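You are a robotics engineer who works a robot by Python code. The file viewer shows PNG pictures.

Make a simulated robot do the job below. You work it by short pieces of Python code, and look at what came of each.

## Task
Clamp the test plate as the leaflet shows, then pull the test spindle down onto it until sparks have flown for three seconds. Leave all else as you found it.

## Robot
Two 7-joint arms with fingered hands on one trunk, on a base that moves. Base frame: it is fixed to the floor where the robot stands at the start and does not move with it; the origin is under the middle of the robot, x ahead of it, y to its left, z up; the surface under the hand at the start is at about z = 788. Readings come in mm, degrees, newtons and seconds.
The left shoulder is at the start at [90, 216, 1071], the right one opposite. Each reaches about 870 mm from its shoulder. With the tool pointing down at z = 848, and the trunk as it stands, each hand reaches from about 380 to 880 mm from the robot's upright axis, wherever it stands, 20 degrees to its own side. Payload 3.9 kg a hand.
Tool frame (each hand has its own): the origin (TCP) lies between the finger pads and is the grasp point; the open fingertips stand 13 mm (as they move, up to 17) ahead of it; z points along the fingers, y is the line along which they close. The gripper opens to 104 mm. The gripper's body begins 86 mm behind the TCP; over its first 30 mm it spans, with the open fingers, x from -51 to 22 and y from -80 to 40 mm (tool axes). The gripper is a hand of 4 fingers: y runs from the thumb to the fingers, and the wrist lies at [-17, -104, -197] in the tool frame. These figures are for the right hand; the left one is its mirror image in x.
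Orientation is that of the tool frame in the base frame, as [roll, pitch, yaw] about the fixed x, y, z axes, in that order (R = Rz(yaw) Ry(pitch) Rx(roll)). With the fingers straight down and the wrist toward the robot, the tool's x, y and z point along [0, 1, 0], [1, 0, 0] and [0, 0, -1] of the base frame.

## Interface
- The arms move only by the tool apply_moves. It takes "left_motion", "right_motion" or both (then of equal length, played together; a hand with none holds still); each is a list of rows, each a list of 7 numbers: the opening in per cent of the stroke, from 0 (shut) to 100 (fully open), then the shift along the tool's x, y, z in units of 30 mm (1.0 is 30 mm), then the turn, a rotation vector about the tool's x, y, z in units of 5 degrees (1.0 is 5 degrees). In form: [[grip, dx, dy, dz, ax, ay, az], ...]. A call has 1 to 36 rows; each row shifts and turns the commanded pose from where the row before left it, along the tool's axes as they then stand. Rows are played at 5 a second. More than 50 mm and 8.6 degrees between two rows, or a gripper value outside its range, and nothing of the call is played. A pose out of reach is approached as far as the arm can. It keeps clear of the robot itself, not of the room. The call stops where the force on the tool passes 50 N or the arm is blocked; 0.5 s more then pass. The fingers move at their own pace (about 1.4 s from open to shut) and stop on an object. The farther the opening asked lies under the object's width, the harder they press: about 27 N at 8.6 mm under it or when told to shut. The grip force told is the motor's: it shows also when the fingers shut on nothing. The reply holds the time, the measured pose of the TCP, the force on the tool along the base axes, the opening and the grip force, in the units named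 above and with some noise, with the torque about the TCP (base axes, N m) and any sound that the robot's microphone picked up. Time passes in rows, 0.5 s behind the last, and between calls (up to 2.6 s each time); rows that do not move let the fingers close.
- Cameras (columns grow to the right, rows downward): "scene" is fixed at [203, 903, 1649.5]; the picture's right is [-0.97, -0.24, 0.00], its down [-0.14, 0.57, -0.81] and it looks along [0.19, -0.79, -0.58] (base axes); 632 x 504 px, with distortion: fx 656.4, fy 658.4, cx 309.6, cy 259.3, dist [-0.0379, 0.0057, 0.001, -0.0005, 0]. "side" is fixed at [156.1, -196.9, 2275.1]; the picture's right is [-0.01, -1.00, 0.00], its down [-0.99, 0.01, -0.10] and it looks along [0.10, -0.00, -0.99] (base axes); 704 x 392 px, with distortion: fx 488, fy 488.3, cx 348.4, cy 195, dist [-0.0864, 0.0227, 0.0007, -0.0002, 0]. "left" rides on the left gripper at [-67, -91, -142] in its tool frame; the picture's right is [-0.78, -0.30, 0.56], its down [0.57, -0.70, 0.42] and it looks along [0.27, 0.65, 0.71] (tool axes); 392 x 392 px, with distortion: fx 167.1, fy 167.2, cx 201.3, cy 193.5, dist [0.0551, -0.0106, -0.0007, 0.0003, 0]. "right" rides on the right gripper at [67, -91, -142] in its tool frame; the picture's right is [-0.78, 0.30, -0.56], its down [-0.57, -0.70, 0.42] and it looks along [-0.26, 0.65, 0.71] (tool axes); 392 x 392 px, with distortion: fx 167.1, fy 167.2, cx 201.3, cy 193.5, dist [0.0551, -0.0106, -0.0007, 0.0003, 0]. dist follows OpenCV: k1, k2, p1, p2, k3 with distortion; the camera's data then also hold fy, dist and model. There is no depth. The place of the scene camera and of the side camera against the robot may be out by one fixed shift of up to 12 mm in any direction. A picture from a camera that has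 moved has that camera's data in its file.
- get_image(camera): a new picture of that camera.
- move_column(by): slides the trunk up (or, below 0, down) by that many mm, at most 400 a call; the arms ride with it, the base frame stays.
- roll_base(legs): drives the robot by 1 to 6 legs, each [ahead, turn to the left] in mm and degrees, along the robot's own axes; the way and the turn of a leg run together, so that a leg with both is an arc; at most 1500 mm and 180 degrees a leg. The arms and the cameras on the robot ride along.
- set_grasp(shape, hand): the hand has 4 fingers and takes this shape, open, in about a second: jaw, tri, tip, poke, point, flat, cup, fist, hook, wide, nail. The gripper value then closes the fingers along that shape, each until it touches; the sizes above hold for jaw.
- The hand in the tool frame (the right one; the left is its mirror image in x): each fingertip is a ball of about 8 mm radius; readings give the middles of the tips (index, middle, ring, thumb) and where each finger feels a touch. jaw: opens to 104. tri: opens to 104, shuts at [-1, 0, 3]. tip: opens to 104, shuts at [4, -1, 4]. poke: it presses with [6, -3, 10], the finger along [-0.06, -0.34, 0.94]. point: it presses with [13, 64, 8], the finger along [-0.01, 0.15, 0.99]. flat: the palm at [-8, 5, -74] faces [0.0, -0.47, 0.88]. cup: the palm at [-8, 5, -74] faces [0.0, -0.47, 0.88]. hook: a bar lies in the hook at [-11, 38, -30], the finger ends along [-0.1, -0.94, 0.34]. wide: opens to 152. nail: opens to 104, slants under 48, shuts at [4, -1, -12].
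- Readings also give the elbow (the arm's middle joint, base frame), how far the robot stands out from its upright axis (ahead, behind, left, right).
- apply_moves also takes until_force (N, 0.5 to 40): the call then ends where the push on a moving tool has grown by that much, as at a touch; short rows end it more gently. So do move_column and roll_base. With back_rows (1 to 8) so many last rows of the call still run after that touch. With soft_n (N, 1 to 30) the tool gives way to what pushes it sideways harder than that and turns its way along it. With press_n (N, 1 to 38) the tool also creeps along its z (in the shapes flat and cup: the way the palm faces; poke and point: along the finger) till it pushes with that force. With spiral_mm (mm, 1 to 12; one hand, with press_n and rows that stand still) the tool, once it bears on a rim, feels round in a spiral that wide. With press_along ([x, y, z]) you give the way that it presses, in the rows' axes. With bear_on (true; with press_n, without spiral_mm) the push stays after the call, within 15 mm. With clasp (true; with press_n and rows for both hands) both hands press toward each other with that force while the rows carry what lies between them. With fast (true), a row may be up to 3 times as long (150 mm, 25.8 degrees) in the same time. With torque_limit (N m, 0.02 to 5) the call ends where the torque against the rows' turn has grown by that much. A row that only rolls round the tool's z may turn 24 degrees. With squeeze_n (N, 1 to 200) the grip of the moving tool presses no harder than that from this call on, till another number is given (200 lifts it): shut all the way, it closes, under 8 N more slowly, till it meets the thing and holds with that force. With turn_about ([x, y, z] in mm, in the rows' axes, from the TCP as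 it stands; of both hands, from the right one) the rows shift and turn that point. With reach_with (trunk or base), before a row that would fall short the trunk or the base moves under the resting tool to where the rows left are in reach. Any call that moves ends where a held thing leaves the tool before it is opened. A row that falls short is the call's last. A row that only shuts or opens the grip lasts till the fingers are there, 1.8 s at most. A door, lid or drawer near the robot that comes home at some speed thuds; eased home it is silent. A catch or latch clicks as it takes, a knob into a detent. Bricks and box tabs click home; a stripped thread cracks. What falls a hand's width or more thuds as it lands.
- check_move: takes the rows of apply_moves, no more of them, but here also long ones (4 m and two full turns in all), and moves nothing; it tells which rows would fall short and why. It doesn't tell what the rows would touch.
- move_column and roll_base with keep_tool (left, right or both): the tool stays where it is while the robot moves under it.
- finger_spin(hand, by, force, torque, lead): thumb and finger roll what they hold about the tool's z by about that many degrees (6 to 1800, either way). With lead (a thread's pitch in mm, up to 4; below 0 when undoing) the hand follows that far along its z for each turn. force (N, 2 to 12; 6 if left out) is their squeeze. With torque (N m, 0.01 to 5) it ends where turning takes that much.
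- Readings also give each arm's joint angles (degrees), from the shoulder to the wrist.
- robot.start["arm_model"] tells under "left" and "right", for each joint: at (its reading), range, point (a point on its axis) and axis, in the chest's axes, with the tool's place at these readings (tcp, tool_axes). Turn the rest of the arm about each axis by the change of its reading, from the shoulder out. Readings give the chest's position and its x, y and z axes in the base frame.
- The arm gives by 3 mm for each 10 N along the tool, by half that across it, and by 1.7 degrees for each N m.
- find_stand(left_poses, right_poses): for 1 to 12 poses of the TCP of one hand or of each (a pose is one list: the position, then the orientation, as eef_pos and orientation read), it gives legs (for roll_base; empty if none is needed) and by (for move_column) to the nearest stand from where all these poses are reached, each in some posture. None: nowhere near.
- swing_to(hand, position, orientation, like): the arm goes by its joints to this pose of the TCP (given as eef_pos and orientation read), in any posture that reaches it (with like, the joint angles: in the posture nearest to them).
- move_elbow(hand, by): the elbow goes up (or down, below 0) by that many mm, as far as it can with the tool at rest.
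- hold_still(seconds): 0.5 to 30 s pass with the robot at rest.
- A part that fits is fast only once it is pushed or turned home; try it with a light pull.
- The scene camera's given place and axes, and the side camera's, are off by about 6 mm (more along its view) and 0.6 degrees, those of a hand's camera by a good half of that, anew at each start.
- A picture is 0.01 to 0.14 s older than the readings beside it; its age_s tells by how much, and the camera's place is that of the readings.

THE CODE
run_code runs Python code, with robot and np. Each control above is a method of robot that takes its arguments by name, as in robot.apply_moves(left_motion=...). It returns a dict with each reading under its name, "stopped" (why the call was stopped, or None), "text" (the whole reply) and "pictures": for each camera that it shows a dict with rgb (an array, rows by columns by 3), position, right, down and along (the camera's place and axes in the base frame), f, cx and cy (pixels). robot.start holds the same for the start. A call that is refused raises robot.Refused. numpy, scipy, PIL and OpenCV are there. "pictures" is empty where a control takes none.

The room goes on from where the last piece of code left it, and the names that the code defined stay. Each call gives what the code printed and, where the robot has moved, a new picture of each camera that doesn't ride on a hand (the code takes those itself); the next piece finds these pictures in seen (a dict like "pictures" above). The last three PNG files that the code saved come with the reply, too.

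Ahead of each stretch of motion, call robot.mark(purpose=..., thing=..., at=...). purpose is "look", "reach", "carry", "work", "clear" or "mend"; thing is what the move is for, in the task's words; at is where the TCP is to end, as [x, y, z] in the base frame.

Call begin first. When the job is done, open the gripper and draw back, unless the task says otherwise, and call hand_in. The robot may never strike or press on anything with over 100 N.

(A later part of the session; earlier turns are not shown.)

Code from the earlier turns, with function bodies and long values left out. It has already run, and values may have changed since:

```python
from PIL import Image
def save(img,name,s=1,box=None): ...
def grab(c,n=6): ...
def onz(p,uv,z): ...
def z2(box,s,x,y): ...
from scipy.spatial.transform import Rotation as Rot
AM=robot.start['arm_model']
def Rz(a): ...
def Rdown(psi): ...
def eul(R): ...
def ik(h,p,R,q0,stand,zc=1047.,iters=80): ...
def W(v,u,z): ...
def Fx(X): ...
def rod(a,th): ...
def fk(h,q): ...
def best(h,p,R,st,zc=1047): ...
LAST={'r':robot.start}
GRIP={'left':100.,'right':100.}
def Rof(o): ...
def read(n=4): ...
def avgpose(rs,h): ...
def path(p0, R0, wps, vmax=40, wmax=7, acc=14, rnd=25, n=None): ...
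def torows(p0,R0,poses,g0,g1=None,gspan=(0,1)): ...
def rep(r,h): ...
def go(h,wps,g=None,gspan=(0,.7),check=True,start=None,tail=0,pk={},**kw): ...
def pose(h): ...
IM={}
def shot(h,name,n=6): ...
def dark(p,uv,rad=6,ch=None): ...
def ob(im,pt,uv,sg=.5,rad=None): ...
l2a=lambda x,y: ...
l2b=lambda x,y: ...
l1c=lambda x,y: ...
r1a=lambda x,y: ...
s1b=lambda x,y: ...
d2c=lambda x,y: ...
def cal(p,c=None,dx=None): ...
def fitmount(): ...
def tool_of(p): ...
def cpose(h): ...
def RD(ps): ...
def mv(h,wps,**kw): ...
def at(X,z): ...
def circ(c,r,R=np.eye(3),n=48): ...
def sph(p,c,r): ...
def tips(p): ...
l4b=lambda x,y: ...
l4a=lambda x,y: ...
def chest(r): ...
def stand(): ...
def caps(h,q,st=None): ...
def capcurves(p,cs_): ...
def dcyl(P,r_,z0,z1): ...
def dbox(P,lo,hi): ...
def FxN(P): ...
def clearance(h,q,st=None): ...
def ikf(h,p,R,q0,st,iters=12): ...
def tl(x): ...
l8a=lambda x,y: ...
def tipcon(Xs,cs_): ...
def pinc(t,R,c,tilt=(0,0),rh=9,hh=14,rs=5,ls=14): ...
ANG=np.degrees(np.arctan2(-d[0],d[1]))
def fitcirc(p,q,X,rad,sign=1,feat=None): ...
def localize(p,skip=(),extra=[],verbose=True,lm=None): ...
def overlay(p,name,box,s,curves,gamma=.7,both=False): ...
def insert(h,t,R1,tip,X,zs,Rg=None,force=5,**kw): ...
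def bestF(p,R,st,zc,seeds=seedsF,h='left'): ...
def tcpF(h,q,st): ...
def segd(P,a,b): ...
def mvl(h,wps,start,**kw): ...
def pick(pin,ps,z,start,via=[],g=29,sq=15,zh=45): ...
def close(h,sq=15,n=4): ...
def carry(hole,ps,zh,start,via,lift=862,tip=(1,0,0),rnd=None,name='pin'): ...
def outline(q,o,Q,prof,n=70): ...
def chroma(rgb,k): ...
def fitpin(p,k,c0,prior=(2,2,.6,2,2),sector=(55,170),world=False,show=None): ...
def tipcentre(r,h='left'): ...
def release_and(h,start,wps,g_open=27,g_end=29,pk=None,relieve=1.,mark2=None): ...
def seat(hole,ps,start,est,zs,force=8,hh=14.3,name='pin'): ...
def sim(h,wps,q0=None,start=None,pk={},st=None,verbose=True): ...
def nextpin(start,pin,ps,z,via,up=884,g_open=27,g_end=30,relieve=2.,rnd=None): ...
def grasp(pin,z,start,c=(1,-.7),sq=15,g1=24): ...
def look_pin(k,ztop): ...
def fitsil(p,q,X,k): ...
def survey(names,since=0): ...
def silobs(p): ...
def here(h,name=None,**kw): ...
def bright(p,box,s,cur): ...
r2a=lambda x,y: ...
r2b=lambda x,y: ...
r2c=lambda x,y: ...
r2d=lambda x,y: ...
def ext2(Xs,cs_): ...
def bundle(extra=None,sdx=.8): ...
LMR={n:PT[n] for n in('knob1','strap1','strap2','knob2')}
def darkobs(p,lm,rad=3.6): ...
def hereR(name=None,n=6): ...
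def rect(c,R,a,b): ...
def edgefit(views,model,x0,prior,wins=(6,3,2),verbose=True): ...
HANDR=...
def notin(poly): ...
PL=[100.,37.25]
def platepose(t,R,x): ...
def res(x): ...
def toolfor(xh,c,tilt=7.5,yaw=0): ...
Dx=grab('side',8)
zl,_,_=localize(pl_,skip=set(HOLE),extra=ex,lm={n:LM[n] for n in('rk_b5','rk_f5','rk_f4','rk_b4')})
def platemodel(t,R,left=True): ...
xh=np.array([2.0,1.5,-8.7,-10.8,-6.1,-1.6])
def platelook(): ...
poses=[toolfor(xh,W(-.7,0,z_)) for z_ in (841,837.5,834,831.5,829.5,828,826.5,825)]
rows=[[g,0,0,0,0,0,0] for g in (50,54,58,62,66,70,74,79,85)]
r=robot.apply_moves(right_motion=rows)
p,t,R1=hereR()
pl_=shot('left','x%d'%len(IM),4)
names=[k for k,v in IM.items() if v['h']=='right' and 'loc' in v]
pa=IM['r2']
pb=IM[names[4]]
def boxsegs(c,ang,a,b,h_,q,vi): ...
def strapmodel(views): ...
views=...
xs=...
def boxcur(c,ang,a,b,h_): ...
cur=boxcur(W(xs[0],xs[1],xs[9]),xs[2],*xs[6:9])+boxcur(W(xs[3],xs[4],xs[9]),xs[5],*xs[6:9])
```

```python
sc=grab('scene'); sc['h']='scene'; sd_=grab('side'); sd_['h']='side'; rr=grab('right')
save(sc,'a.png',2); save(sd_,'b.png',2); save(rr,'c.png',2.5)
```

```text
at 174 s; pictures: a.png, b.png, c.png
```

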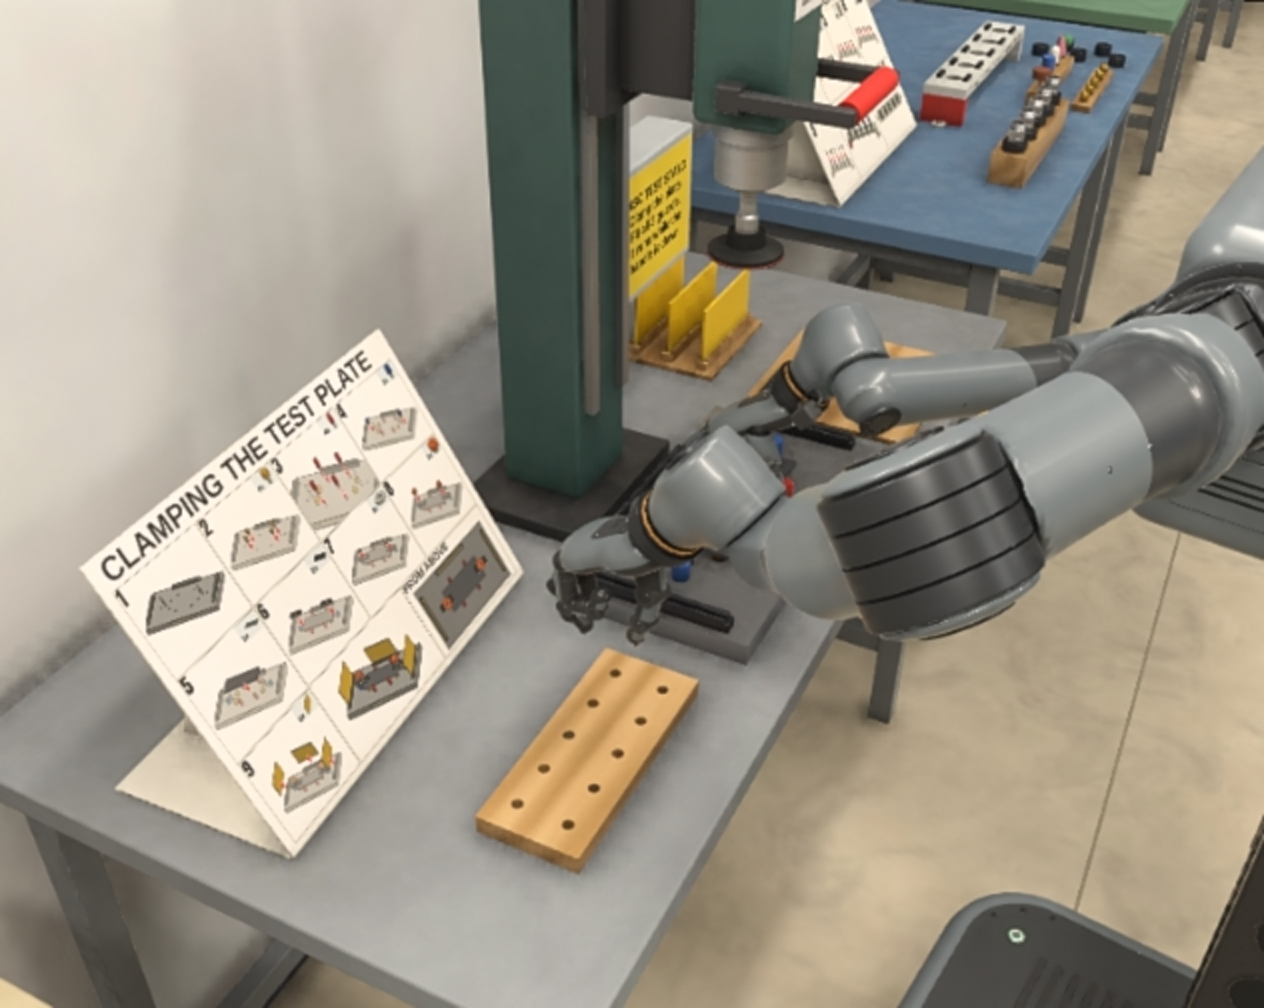

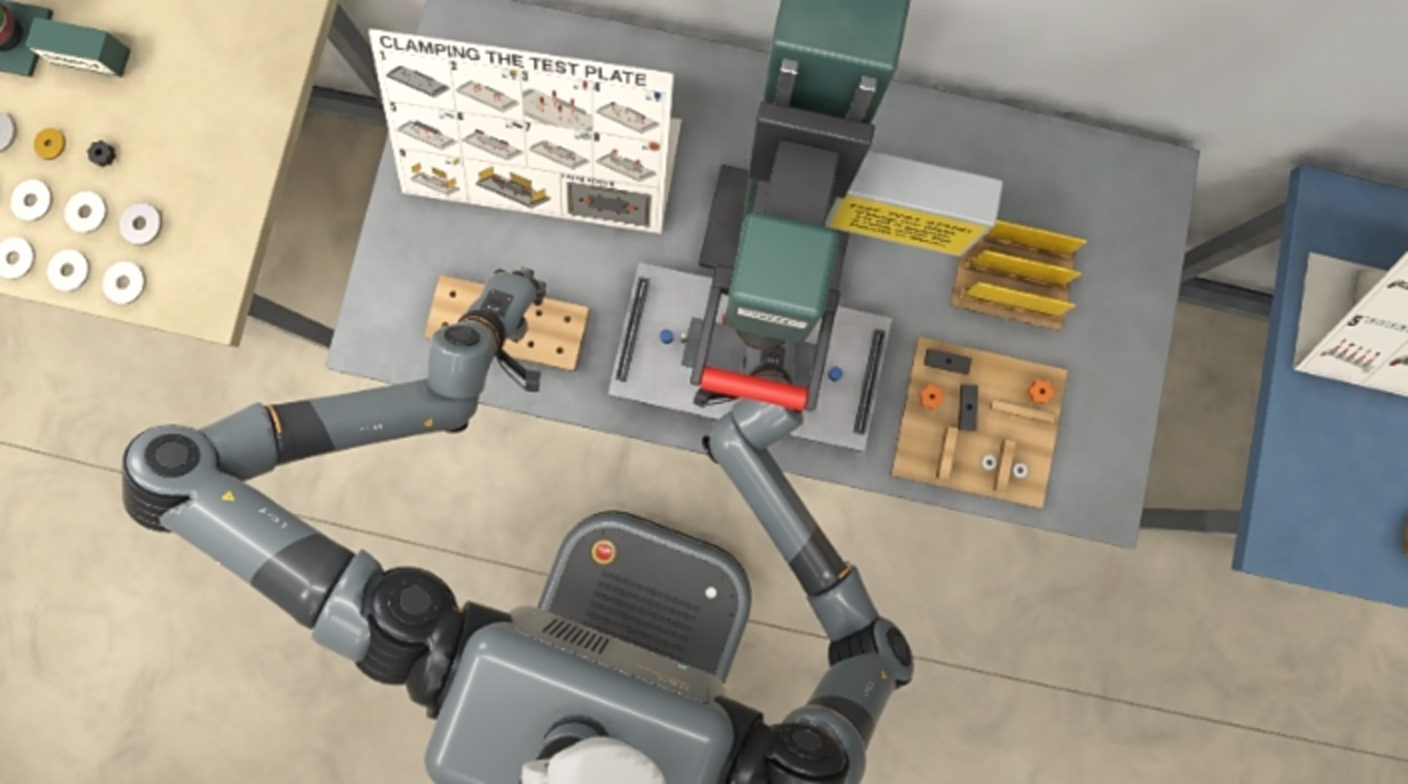

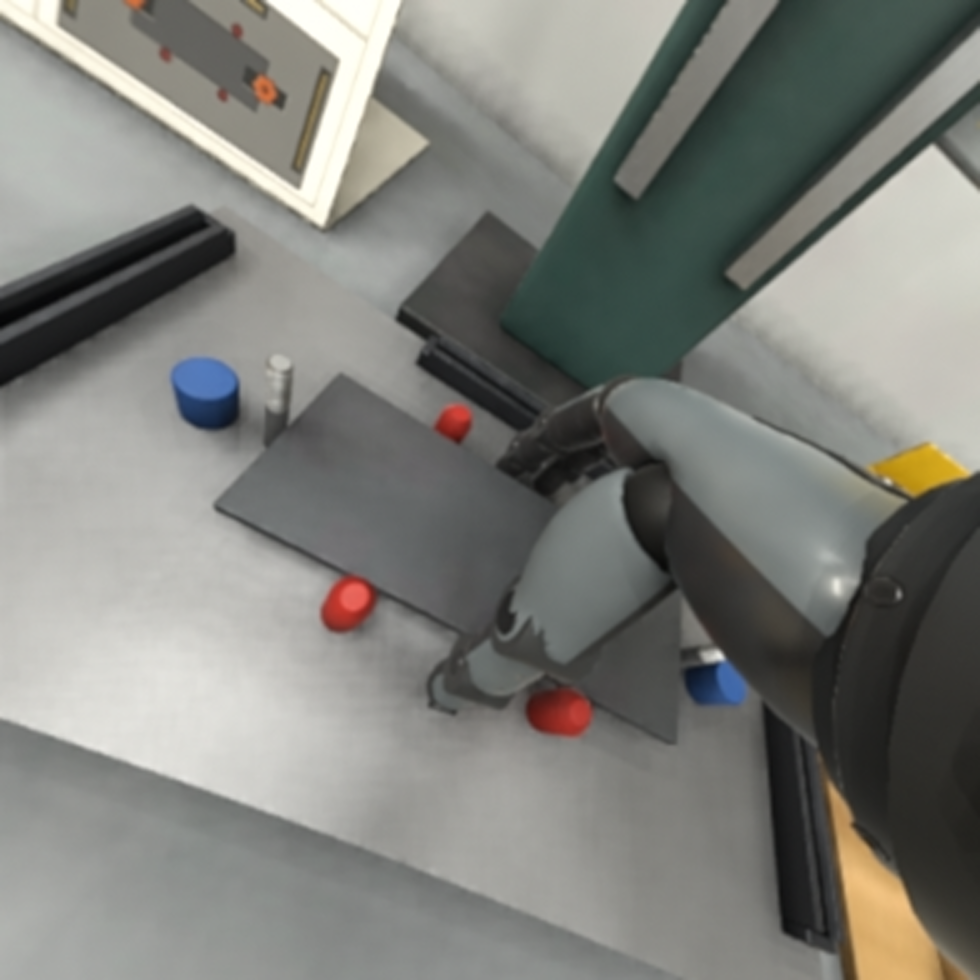

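```python
seen_=set()
for n,p_ in IM.items():
    if 'rd' in p_:
        h=p_['h']; 
        if h not in('left','right'): continue
        r=p_['rd']; k=(h,round(r[h+'_gripper_width']/2))
        if k in seen_: continue
        seen_.add(k); print(n,h,r[h+'_gripper_width'],r[h+'_fingertips'])
print(LAST['r']['text'])
st,zc=stand(); print(st,zc)
q0=LAST['r']['right_joint angles']
print(AM['right']['range'])
Ra=RD(0)
q=sim('right',[(W(-2,0,880),Ra),(W(40,-290,880),Ra),(W(60.4,-299.5,800),Ra)],start=(t,R1))
q=sim('right',[(W(60.4,-299.5,885),Ra),(W(0,105,875),Ra),(W(0,105,835),Ra)],q0=q,start=(W(60.4,-299.5,800),Ra))
for ps in(-81.1,98.9):
    print(ps)
    q2=sim('right',[(W(0,105,880),Ra),(W(0,-200,885),RD(ps*.3)),(W(-2.4,-344.7,880),RD(ps)),(W(-2.4,-344.7,800),RD(ps))],q0=q,start=(W(0,105,835),Ra))
    q3=sim('right',[(W(-2.4,-344.7,880),RD(ps)),(W(0,-105,885),RD(0)),(W(0,-105,835),RD(0))],q0=q2,start=(W(-2.4,-344.7,800),RD(ps)))
```

```text
l1 left 103.8 [[-11.8, 59.6, 2.6], [11.4, 59.4, 3.4], [35.0, 60.5, 0.0], [-0.2, -59.8, 0.6]]
r1 right 103.6 [[11.9, 60.0, 3.0], [-11.6, 60.6, 3.9], [-34.9, 60.0, -0.3], [0.0, -60.3, 1.6]]
l4 left 28.7 [[-8.4, 21.2, 3.9], [10.8, 21.2, 4.4], [30.1, -7.6, -54.8], [-0.6, -20.0, 2.0]]
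l5 left 30.7 [[-9.4, 23.1, 3.5], [11.2, 22.1, 4.1], [29.8, -7.1, -53.3], [-0.5, -23.9, 1.8]]
l6 left 18.2 [[-7.6, 17.4, 3.8], [10.8, 14.1, 3.6], [29.8, -7.1, -53.3], [-0.5, -18.1, 2.1]]
l7 left 14.8 [[-7.7, 12.7, 3.9], [10.5, 11.5, 3.2], [30.0, -7.5, -56.8], [-0.5, -16.4, 2.2]]
x22 left 11.6 [[-7.8, 12.2, 3.8], [11.0, 10.6, 3.5], [30.1, -5.4, -64.3], [-0.3, -17.0, 1.2]]
x24 left 32.3 [[-8.5, 22.9, 4.1], [11.2, 23.9, 4.3], [29.9, -7.2, -53.8], [-0.4, -23.7, 1.7]]
x28 left 16.0 [[-7.6, 16.0, 3.1], [11.6, 13.9, 3.0], [29.6, -3.8, -64.1], [-0.2, -13.2, 2.1]]
x31 left 8.2 [[-7.4, 12.4, 3.0], [11.4, 9.1, 3.2], [30.3, -5.7, -65.4], [0.8, -13.4, 4.0]]
x37 left 5.9 [[-7.9, 10.6, 3.0], [10.8, 8.0, 3.8], [30.1, -4.4, -64.1], [0.1, -13.1, 2.9]]
x49 left 10.5 [[-7.7, 10.1, 4.7], [11.2, 8.9, 3.0], [29.5, -4.3, -63.7], [-0.5, -17.8, 1.6]]
r2 right 93.3 [[12.6, 54.5, 4.4], [-11.4, 55.6, 3.8], [-29.9, -7.0, -54.5], [0.0, -56.0, 3.4]]
x53 right 88.4 [[12.0, 51.6, 4.0], [-10.4, 52.8, 4.3], [-29.9, -7.0, -54.5], [-0.6, -53.1, 3.0]]
x54 right 69.2 [[10.9, 42.8, 3.9], [-11.5, 43.5, 4.0], [-30.1, -7.2, -61.2], [0.1, -42.5, 2.5]]
x55 right 53.1 [[10.2, 38.5, 2.3], [-10.9, 32.4, 2.8], [-30.2, -3.9, -64.3], [-1.3, -40.0, 2.1]]
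x56 right 52.8 [[10.2, 38.5, 2.3], [-11.2, 32.0, 3.6], [-30.2, -3.9, -64.3], [0.3, -39.3, 2.9]]
x62 right 89.9 [[12.0, 51.3, 3.7], [-10.9, 56.3, 4.1], [-29.9, -6.4, -54.0], [-0.2, -52.7, 3.7]]
t: 173.8
left_eef_pos: [423.9, 41.0, 903.3]
left_orientation: [180.0, -0.3, 71.5]
left_wrist_force: [-0.1, -0.2, -0.6]
left_mean force: [-0.17, 0.04, 0.1]
left_wrist_torque: [0.01, 0.0, -0.03]
left_gripper_width: 29.3
left_finger_force: 0.0
left_shape: tri
left_fingertips: [[-9.0, 22.3, 4.2], [11.0, 21.9, 4.0], [29.9, -7.9, -54.2], [0.1, -23.0, 3.1]]
left_joint angles: [45.2, 97.1, -84.0, 132.2, 19.8, -42.0, 89.3]
left_elbow: [185.4, 352.4, 1273.0]
right_eef_pos: [368.7, -285.3, 821.4]
right_orientation: [-177.5, -6.0, 75.4]
right_wrist_force: [0.5, 0.5, 5.9]
right_mean force: [-0.43, 0.41, 3.06]
right_wrist_torque: [-0.16, -0.29, -0.01]
right_gripper_width: 89.9
right_finger_force: 0.1
right_shape: tri
right_fingertips: [[12.0, 51.3, 3.7], [-10.9, 56.3, 4.1], [-29.9, -6.4, -54.0], [-0.2, -52.7, 3.7]]
right_touch: [-, [-16.3, 60.1, 11.5], -, -]
right_joint angles: [21.3, 23.6, -48.3, 100.4, 8.5, -68.8, 53.4]
right_elbow: [-54.9, -426.7, 988.3]
right joints allow a turn about the tool's z of: [90.0, -150.0]
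trunk travel left (down, up): [-689.0, 251.0]
robot x, y, heading: [-130.7, -64.8, -21.4]
stands out: [627.0, 243.0, 580.0, 384.0]
chest position: [-132.2, -64.9, 1235.6]
chest axes: [[0.9324, -0.3614, 0.0006], [0.3614, 0.9324, -0.0001], [-0.0005, 0.0003, 1.0]]
(np.float64(-132.2), np.float64(-64.9), np.float64(-21.186424922994732)) 1235.6
[[-66.0, 170.0], [-23.0, 147.0], [-147.0, 147.0], [2.0, 144.0], [-164.0, 164.0], [-115.0, 115.0], [-172.0, 172.0]]
clear (30, 'disc') at [ -0.6  -9.5 876.9] end (131, 'sign') ikerr 0.0 min|q6| 48 maxdq 6 margin 35 [ 22.7  42.8 -31.4  81.7  36.4 -47.8  20.5]
clear (14, 'disc') at [ 16.3  -4.3 877.7] end (71, 'disc') ikerr 0.0 min|q6| 49 maxdq 5 margin 34 [ 31.2  11.1 -59.5  90.5  -0.1 -76.2  62.5]
-81.1
clear (23, 'disc') at [ -0.   -4.  881.8] end (96, 'sign') ikerr 0.0 min|q6| 77 maxdq 5 margin 16 [ 21.2  27.8 -25.3  78.1  -2.9 -90.8  96.1]
clear (85, 'disc') at [  -0.3 -139.7  884.3] end (104, 'disc') ikerr 0.0 min|q6| 66 maxdq 5 margin 15 [ 17.8  35.3 -42.4 106.3  12.2 -66.2  46.1]
98.9
clear (19, 'disc') at [ -0.   37.  881.1] end (130, 'sign') ikerr 13.1 min|q6| 53 maxdq 13 margin 19 [  55.8   35.2  -36.3   21.8   91.2  -93.2 -119.6]
clear (91, 'disc') at [  -0.  -105.1  864.1] end (103, 'disc') ikerr 4.7 min|q6| 55 maxdq 13 margin 18 [ 18.9  36.9 -44.  106.5  12.9 -65.6  47.9]
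at 174 s; pictures: none, as the robot has not moved
```

```python
lp=shot('left','lq'); tl_,Rl_=tool_of(lp)
def tcur(t_,R_,x=0):
    o=[]
    for y in range(-60,61,20): o.append(np.array([t_+R_@[x,y,z] for z in (-60,20)]))
    for z in range(-60,21,20): o.append(np.array([t_+R_@[x,y,z] for y in (-60,60)]))
    return o
a=bright(sc,(265,260,355,340),8,tcur(tl_,Rl_)); Image.fromarray(a).save('a.png')
a=bright(lp,(130,130,290,290),4,tcur(tl_,Rl_)); Image.fromarray(a).save('b.png')
```

```text
at 174 s; pictures: a.png, b.png
```

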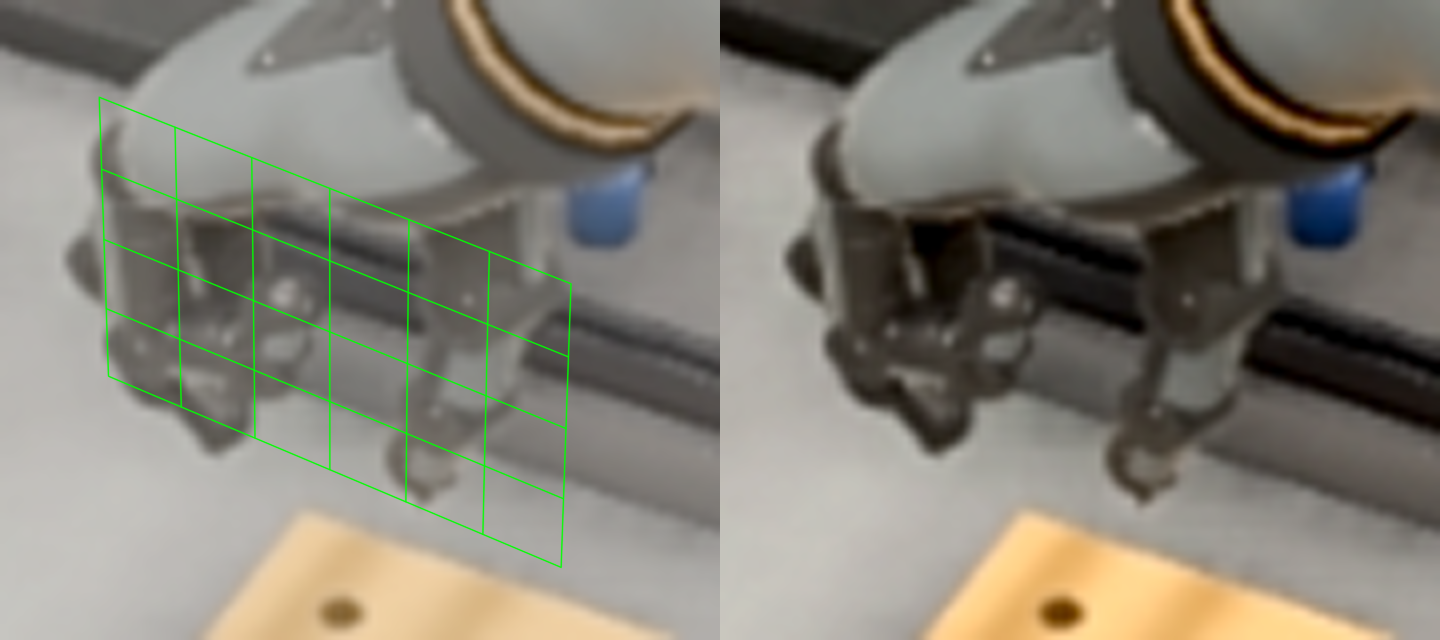

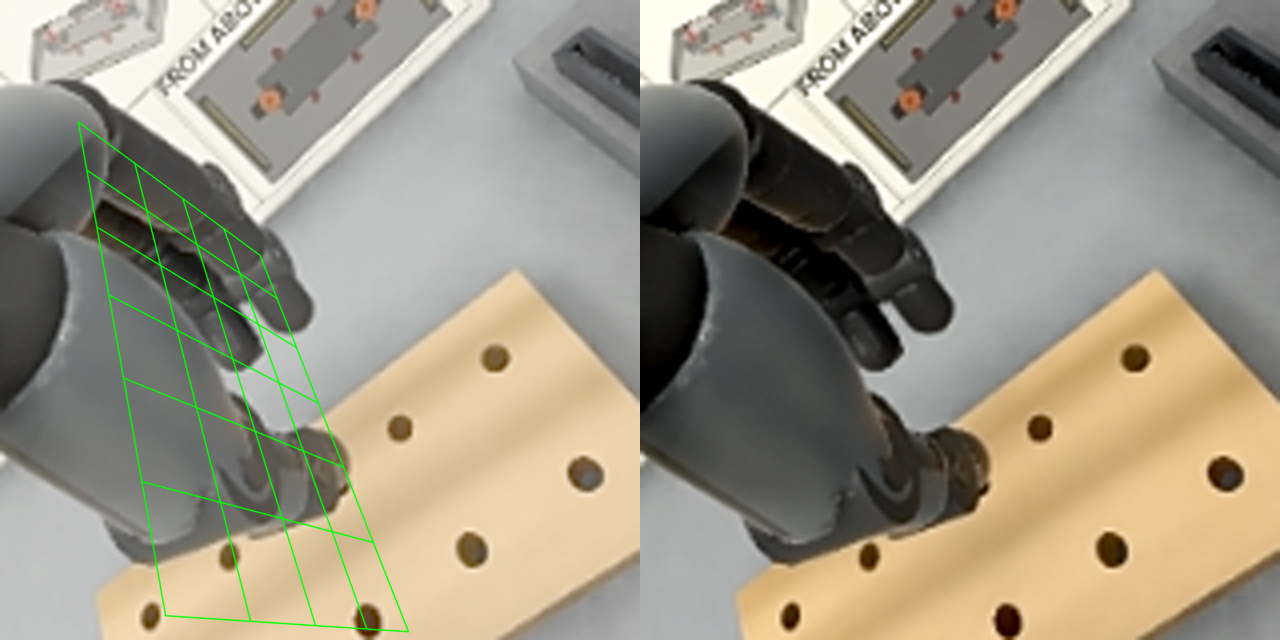

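```python
q0=LAST['r']['right_joint angles']
def Rx_(a): return Rot.from_euler('x',a,degrees=True).as_matrix()
def Ry_(a): return Rot.from_euler('y',a,degrees=True).as_matrix()
print('strap1 -90')
qa=sim('right',[(W(-2,0,875),RD(0)),(W(20,-150,880),RD(-40)),(W(60.4,-299.5,860),RD(-90)),(W(60.4,-299.5,800),RD(-90))],start=(t,R1))
sA=(W(60.4,-299.5,800),RD(-90))
print(' -> left -90'); qb=sim('right',[(W(60.4,-299.5,870),RD(-90)),(W(0,-150,875),RD(-60)),(W(-50,0,875),RD(-60)),(W(0,105,872),RD(-90)),(W(0,105,835),RD(-90))],q0=qa,start=sA)
print(' -> right -90'); qb=sim('right',[(W(60.4,-299.5,870),RD(-90)),(W(0,-105,870),RD(-90)),(W(0,-105,835),RD(-90))],q0=qa,start=sA)
print('strap2 9')
qa=sim('right',[(W(-2,0,875),RD(0)),(W(-2.4,-344.7,860),RD(8.9)),(W(-2.4,-344.7,800),RD(8.9))],start=(t,R1))
sA=(W(-2.4,-344.7,800),RD(8.9))
for u_,ps in((-105,90),(105,90),(-105,-90),(105,-90)):
    print(' ->',u_,ps); qb=sim('right',[(W(-2.4,-344.7,870),RD(8.9)),(W(-40,u_-80,872),RD(ps*.6)),(W(0,u_,870),RD(ps)),(W(0,u_,835),RD(ps))],q0=qa,start=sA)
```

```text
strap1 -90
clear (15, 'sign') at [  60.4 -299.5  829.9] end (26, 'sign') ikerr 0.0 min|q6| 70 maxdq 7 margin 15 [ 36.9  16.2 -25.8  54.5  -5.4 -91.7 104.3]
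 -> left -90
clear (13, 'disc') at [-18.6 -94.3 875. ] end (126, 'col') ikerr 29.4 min|q6| 93 maxdq 12 margin 1 [  50.2  -22.   -41.8   38.    -3.8 -110.9  135.1]
 -> right -90
clear (-2, 'disc') at [  11.8 -143.1  870. ] end (31, 'disc') ikerr 9.1 min|q6| 93 maxdq 6 margin 1 [  27.7   -2.2  -29.2   72.7  -22.  -112.   110.5]
strap2 9
clear (35, 'disc') at [ -2.  -17.7 873.7] end (206, 'sign') ikerr 0.0 min|q6| 43 maxdq 7 margin 32 [ 13.3  54.7 -27.9  90.5  52.1 -43.    5.3]
 -> -105 90
clear (84, 'disc') at [  -1.1 -107.1  863.4] end (87, 'disc') ikerr 0.0 min|q6| 44 maxdq 7 margin 35 [ 40.1  41.  -43.2  83.2  89.9 -72.8 -66.1]
 -> 105 90
clear (-13, 'disc') at [ -7.6  89.7 870.4] end (11, 'disc') ikerr 0.0 min|q6| 44 maxdq 8 margin 30 [ 49.6  21.2 -56.6  79.6  78.2 -62.9 -46. ]
 -> -105 -90
clear (-4, 'disc') at [  -8.2 -121.4  870.4] end (31, 'disc') ikerr 14.7 min|q6| 44 maxdq 13 margin 1 [  28.4   -0.1  -31.6   73.4  -18.6 -112.9  112.2]
 -> 105 -90
clear (42, 'disc') at [-33.5 -39.  871.7] end (127, 'col') ikerr 22.3 min|q6| 44 maxdq 15 margin 1 [  50.2  -22.   -42.    38.    -3.5 -110.9  135.2]
at 174 s; pictures: none, as the robot has not moved
```

```python
RS=lambda ps: RD(ps)@Rx_(-2.3)
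S1c=W(60.4,-299.5,797.9)
robot.mark(purpose='reach',thing='first black strap',at=list(map(float,at(S1c,832))))
wps=[(t+[0,0,50],RD(0)@Ry_(0)),(W(10,-150,876),RS(0)),(W(58,-290,866),RS(0)),(W(60.4,-301,832),RS(0))]
pk=dict(acc=9,rnd=[18,45,25])
sim('right',wps,start=(t,R1),pk=pk)
r=go('right',wps,g=31,gspan=(.45,.85),start=(t,R1),pk=pk)
p,t,R1=hereR()
print(r['right_fingertips'])
cur=boxcur(W(60.4,-299.5,797.9),90,34.7,12.9,10.3)+boxcur(W(-2.4,-344.7,797.9),8.9,34.7,12.9,10.3)+[circ(W(60.4,-299.5,797.9),4.5),circ(W(-1,-282.2,812.4),21)]
Image.fromarray(bright(p,(90,130,290,330),4,cur)).save('a.png'); save(p,'b.png',2.5)
```

```text
clear (37, 'disc') at [ -1.8  -0.7 860.3] end (132, 'sign') ikerr 0.0 min|q6| 48 maxdq 5 margin 34 [ 21.8  46.7 -30.9  87.5  36.8 -48.4  23.3]
t 177.1 right F [  59.2 -300.   828.7] base [358.4, -591.6, 828.7] [178.6, -0.3, 76.5] force [0.1, 1.0, 1.0] w 31.9 ff 0.1 stop None
   q [21.6, 45.6, -29.6, 86.9, 37.2, -49.6, 21.7] elbowF [-402.3 -332.1 1050.9]
   extra {"right joints allow a turn about the tool's z of": [130.0, -80.0]}
loc ['knob1', 'strap1', 'strap2', 'knob2'] dF [ 0.2  0.1 -0.1] rot [-0.05  0.02  0.1 ] rms px 0.11 TCP F [  59.8 -300.4  827.8]
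[[8.8, 22.7, 4.1], [-11.0, 22.0, 3.3], [-29.9, -6.9, -55.2], [0.4, -22.4, 1.8]]
at 177 s; pictures: scene, side, a.png, b.png
```

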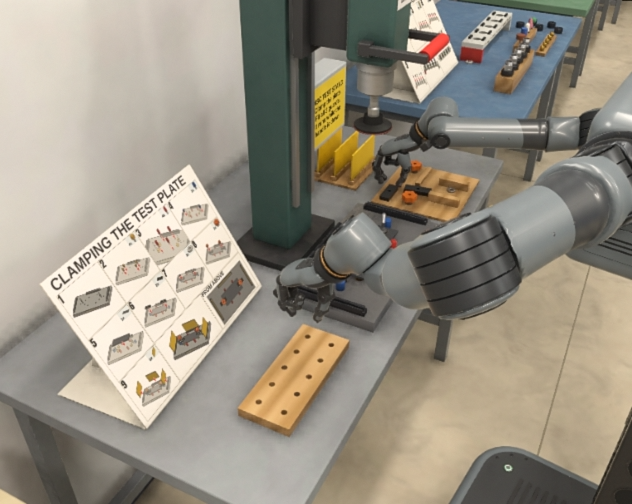

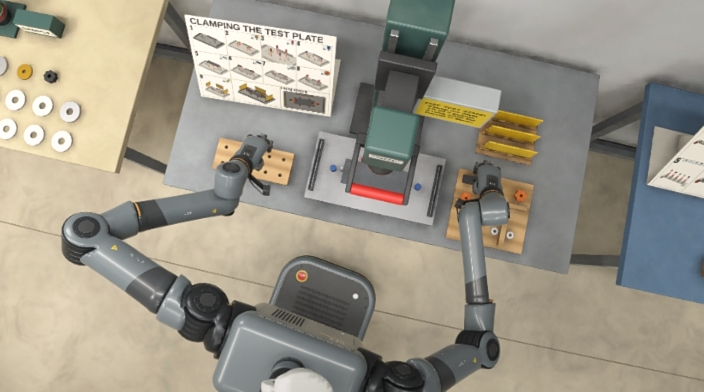

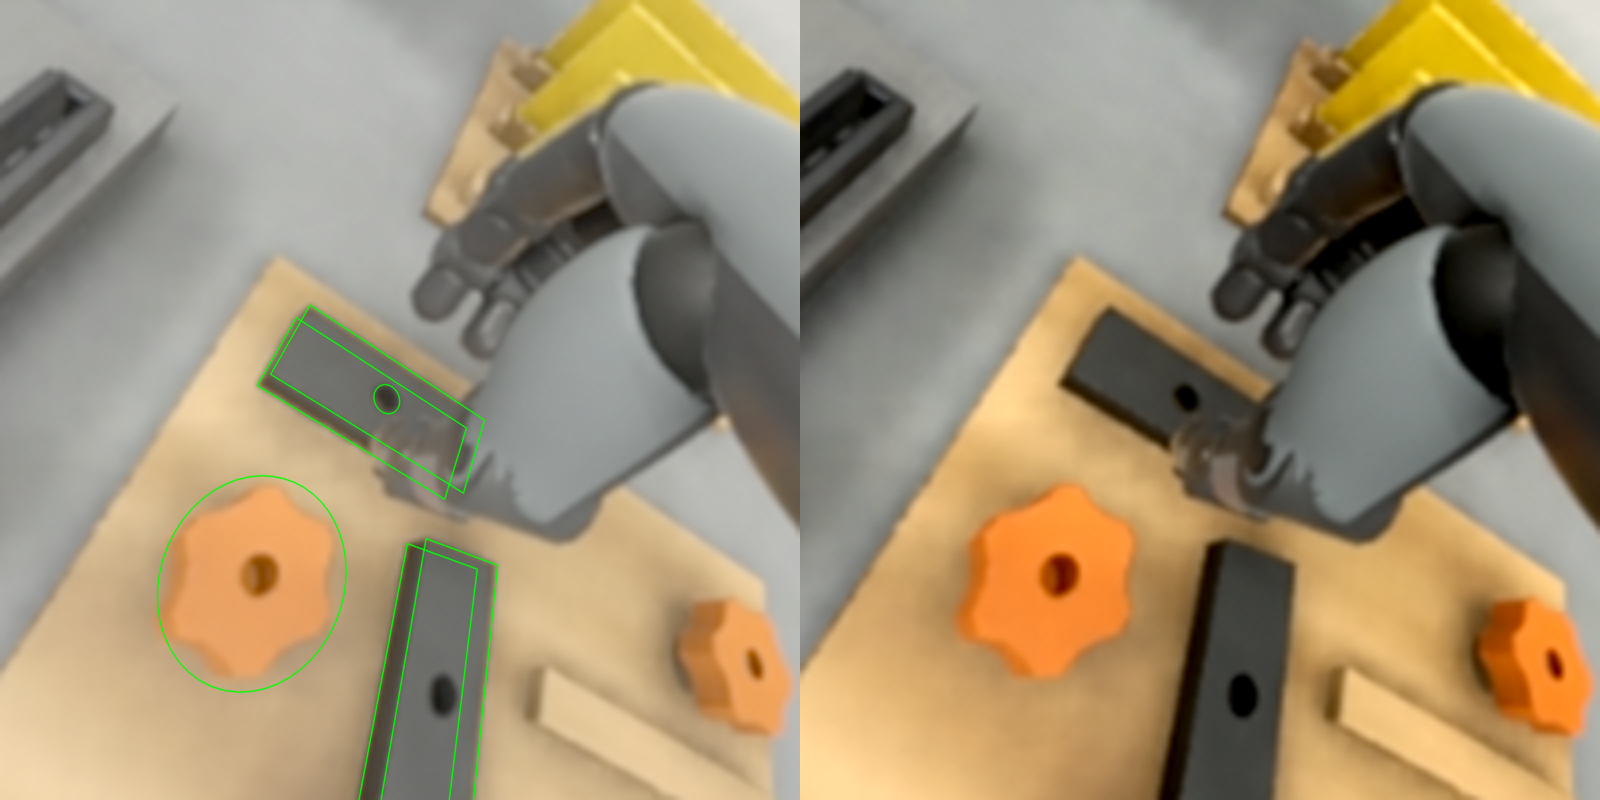

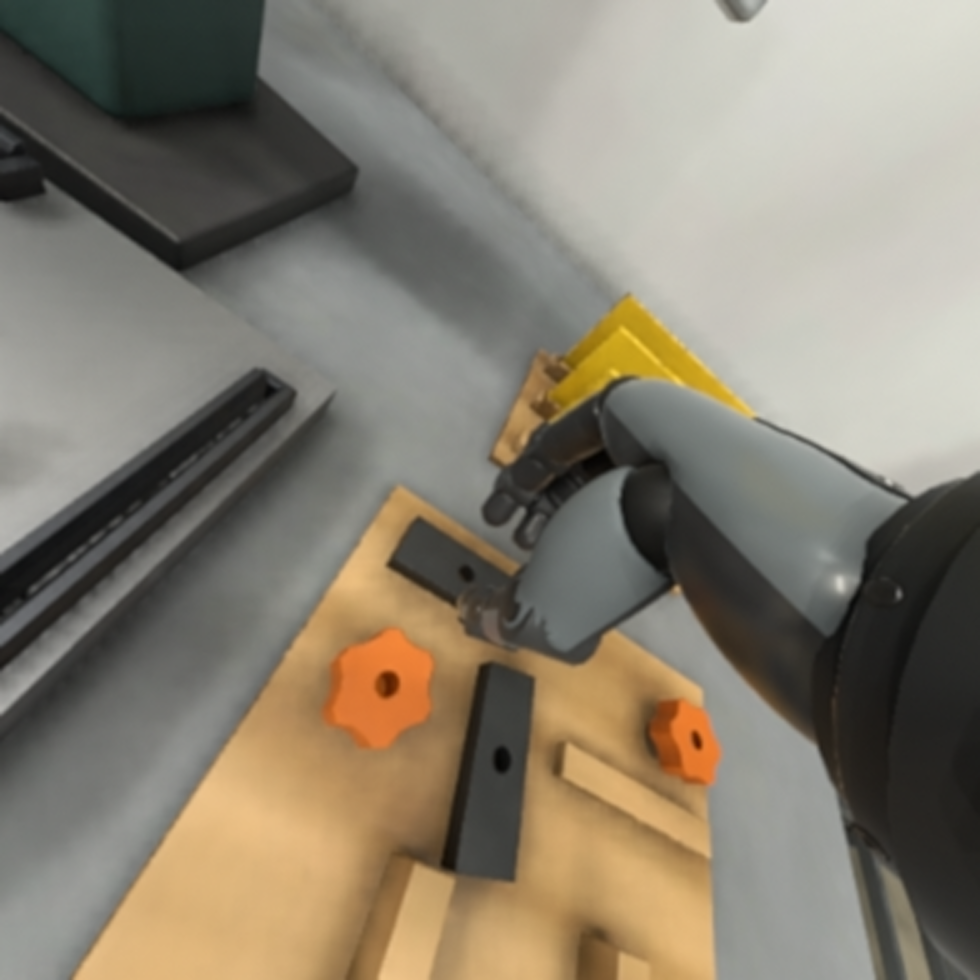

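```python
robot.mark(purpose='reach',thing='first black strap',at=list(map(float,at(S1c,800))))
G=W(60.2,-300.2,0)
rows=torows(t,R1,[(at(G,z),RS(0)) for z in (821,813,807,803.5,801,799,797.5,796.5)],31,35,(0,.2))
r=robot.apply_moves(right_motion=rows,until_force=2.5); GRIP['right']=35; rep(r,'right'); print(r['right_fingertips'],r.get('right_touch'))
p,t,R1=hereR()
Image.fromarray(bright(p,(110,130,270,290),5,cur+[sph(p,x,8) for x in tips(p)[:0]])).save('a.png')
```

```text
t 179.3 right F [  57.9 -299.6  801.9] base [357.3, -590.9, 801.9] [177.4, 0.0, 76.4] force [-0.6, -0.1, 0.0] w 35.3 ff 0.0 stop stopped in row 7 (right hand): the force on the tool changed by as much as was asked; the commanded pose now lies on the row's line, as far along as the tool got
   q [20.8, 44.2, -31.7, 83.8, 34.7, -44.7, 22.6] elbowF [-403.2 -326.2 1043.7]
   extra {'right_touch': [None, None, None, [4.5, -31.3, 12.2]], "right joints allow a turn about the tool's z of": [120.0, -70.0], 'stopped in row 7 (right hand)': "the force on the tool changed by as much as was asked; the commanded pose now lies on the row's line, as far along as the tool got"}
[[8.8, 26.5, 3.2], [-10.9, 26.1, 4.1], [-29.9, -6.8, -54.1], [-0.2, -27.2, 3.6]] [None, None, None, [4.5, -31.3, 12.2]]
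loc ['knob1', 'strap1', 'strap2', 'knob2'] dF [-0.2  0.5 -0.6] rot [ 0.02 -0.04  0.01] rms px 0.07 TCP F [  58.8 -299.8  801. ]
at 179 s; pictures: scene, side, a.png
```

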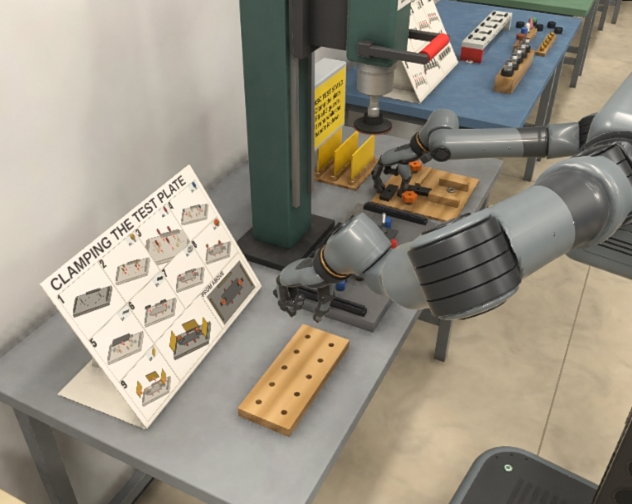

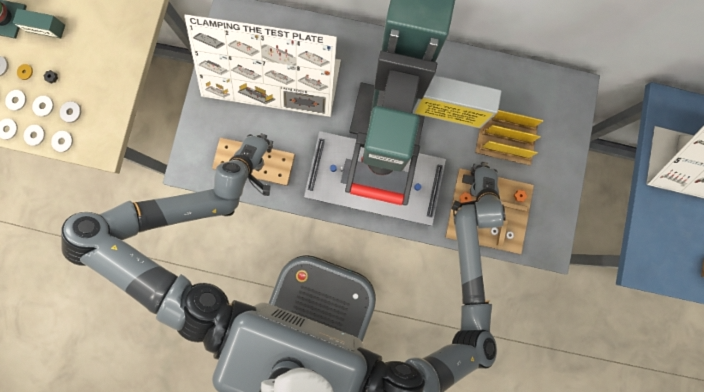

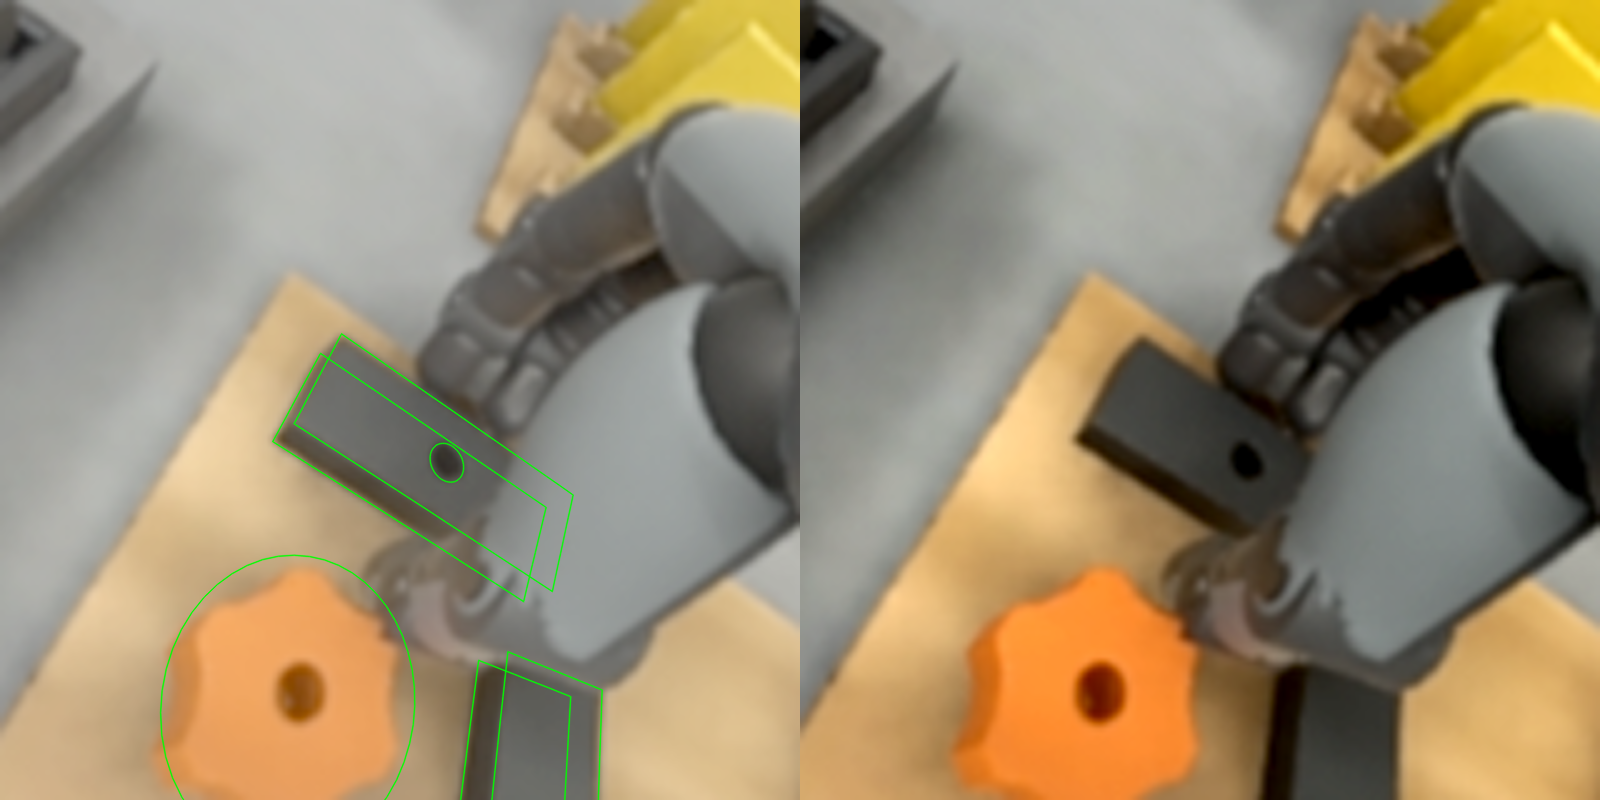

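```python
rows=torows(t,R1,[(W(59.8,-299.9,800),RS(0)),(W(60.4,-300,798.6),RS(0))],30)+[[30,0,0,0,0,0,0]]+[[0,0,0,0,0,0,0]]*3
r=robot.apply_moves(right_motion=rows,squeeze_n=14); GRIP['right']=0; rep(r,'right'); print(r['right_fingertips'],r.get('right_touch'),r.get('right_mean force'))
p,t,R1=hereR()
Image.fromarray(bright(p,(110,130,270,290),5,cur)).save('a.png')
```

```text
t 181.5 right F [  59.2 -300.9  800.8] base [358.2, -592.5, 800.8] [177.8, 0.2, 76.4] force [-1.0, -0.3, 2.0] w 24.4 ff 13.9 stop None
   q [21.5, 44.0, -32.0, 82.8, 35.0, -44.9, 22.2] elbowF [-399.1 -329.8 1044.6]
   extra {'left_mean force': [0.03, 0.04, 0.12], 'right_mean force': [-0.35, 0.28, 1.47], 'right_touch': [[8.8, 13.7, 4.5], [-10.7, 13.9, 3.6], None, [0.9, -13.5, 4.1]], "right joints allow a turn about the tool's z of": [120.0, -70.0]}
[[9.4, 19.5, 3.6], [-10.4, 18.6, 3.5], [-29.9, -5.9, -63.6], [1.0, -18.4, 1.7]] [[8.8, 13.7, 4.5], [-10.7, 13.9, 3.6], None, [0.9, -13.5, 4.1]] [-0.35, 0.28, 1.47]
loc ['knob1', 'strap1', 'strap2', 'knob2'] dF [ 0.5  1.4 -0.6] rot [ 0.11 -0.04  0.  ] rms px 0.09 TCP F [  60.2 -300.5  800.1]
at 182 s; pictures: scene, side, a.png
```

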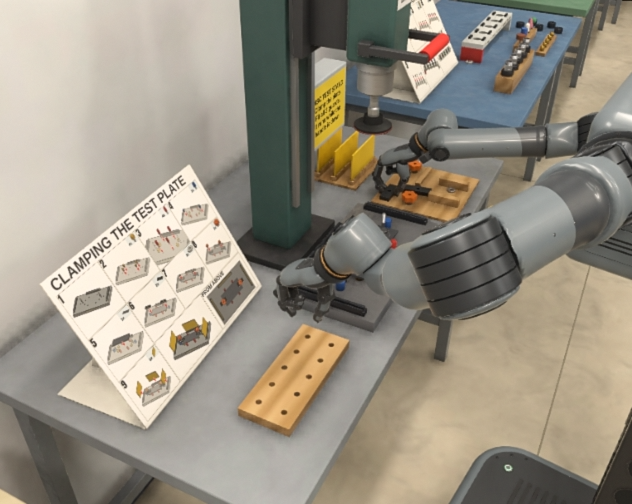

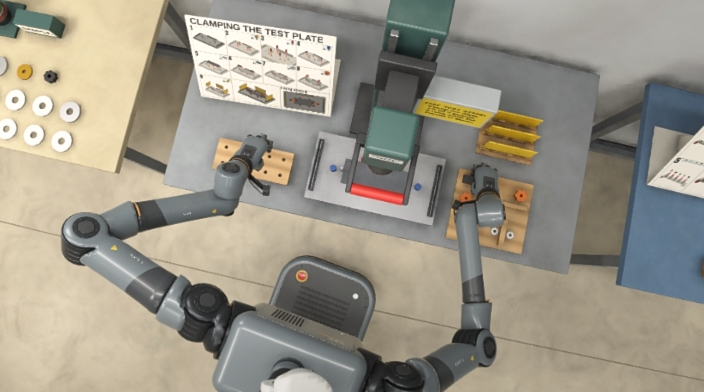

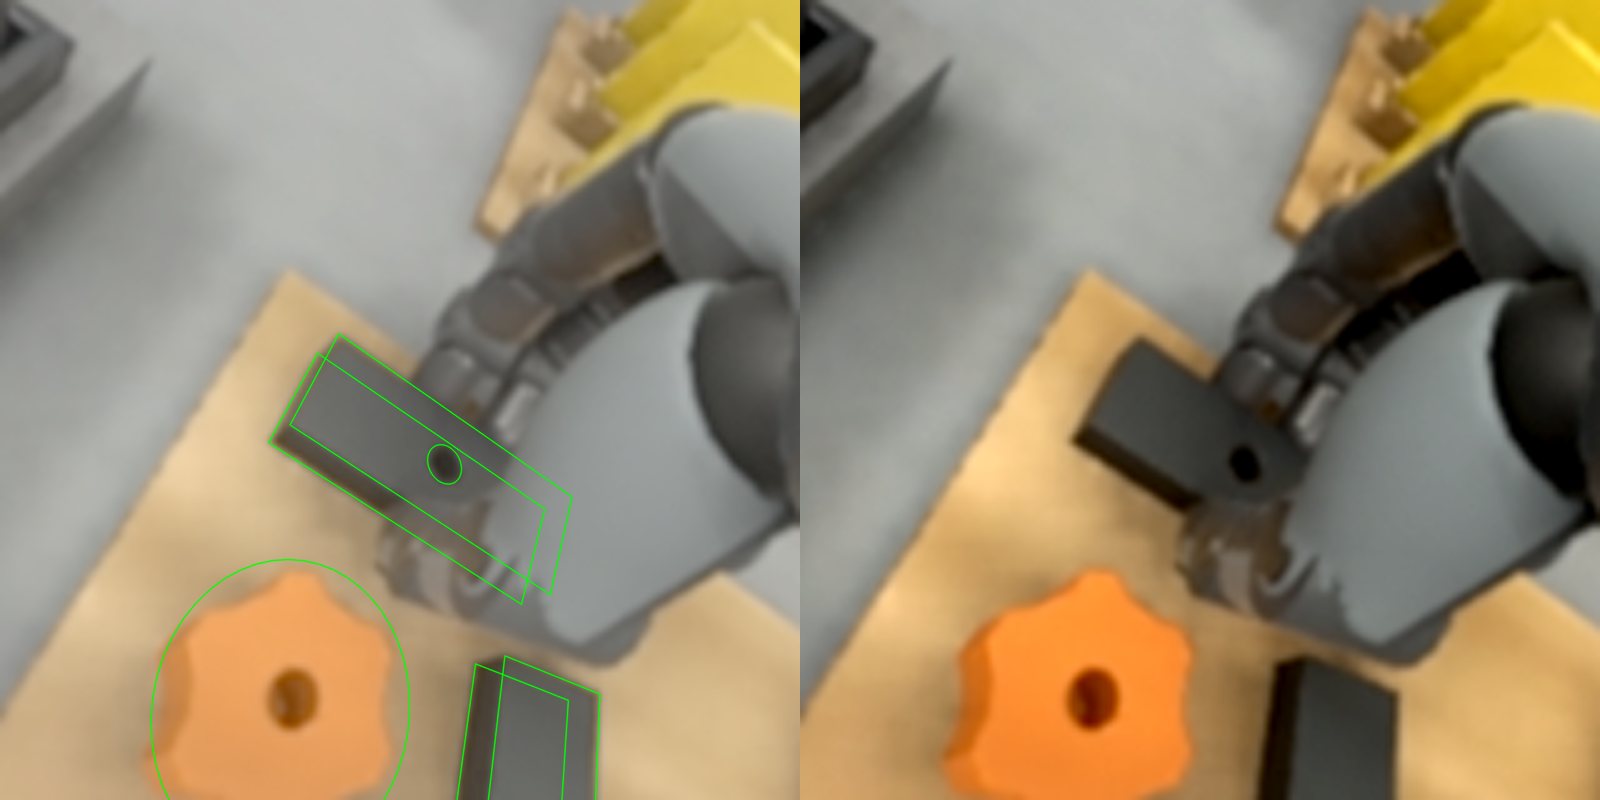

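```python
H0=(R1.T@(S1c-t), R1.T@Rz(ANG+90)); print('strap in hand',H0[0])
pg=p
LMR.pop('strap1')
robot.mark(purpose='carry',thing='first black strap',at=list(map(float,W(0,105.1,835.5))))
rows=torows(t,R1,[(t+[0,0,z],R1) for z in (3,8,14,18)],0)+[[0,0,0,0,0,0,0]]*0
r=robot.apply_moves(right_motion=rows); rep(r,'right'); print(r['right_fingertips'])
p,t,R1=hereR()
def strapcur(c,Q): return [rect(c-Q[:,2]*k,Q,34.7,12.9) for k in (0,10.3)]+[circ(c,4.5,Q)]
Image.fromarray(bright(p,(140,170,240,270),8,strapcur(t+R1@H0[0],R1@H0[1]))).save('a.png')
```

```text
strap in hand [1.1 0.1 2.2]
t 182.7 right F [  60.2 -301.5  818.1] base [359.1, -593.3, 818.1] [177.8, 0.2, 76.4] force [1.0, 0.1, -1.7] w 24.1 ff 14.2 stop None
   q [21.4, 45.3, -31.1, 85.5, 35.7, -47.0, 22.6] elbowF [-398.3 -333.1 1046.5]
   extra {'right_touch': [[9.5, 14.5, 4.6], [-10.5, 13.1, 2.6], None, [0.4, -11.6, 2.0]], "right joints allow a turn about the tool's z of": [130.0, -80.0]}
[[9.4, 19.5, 3.6], [-10.4, 18.6, 3.5], [-30.0, -4.5, -65.9], [1.0, -18.4, 1.7]]
loc ['knob1', 'strap2', 'knob2'] dF [ 1.3  1.  -0.1] rot [-0.03 -0.02  0.03] rms px 0.07 TCP F [  60.6 -301.7  816.2]
at 183 s; pictures: scene, side, a.png
```

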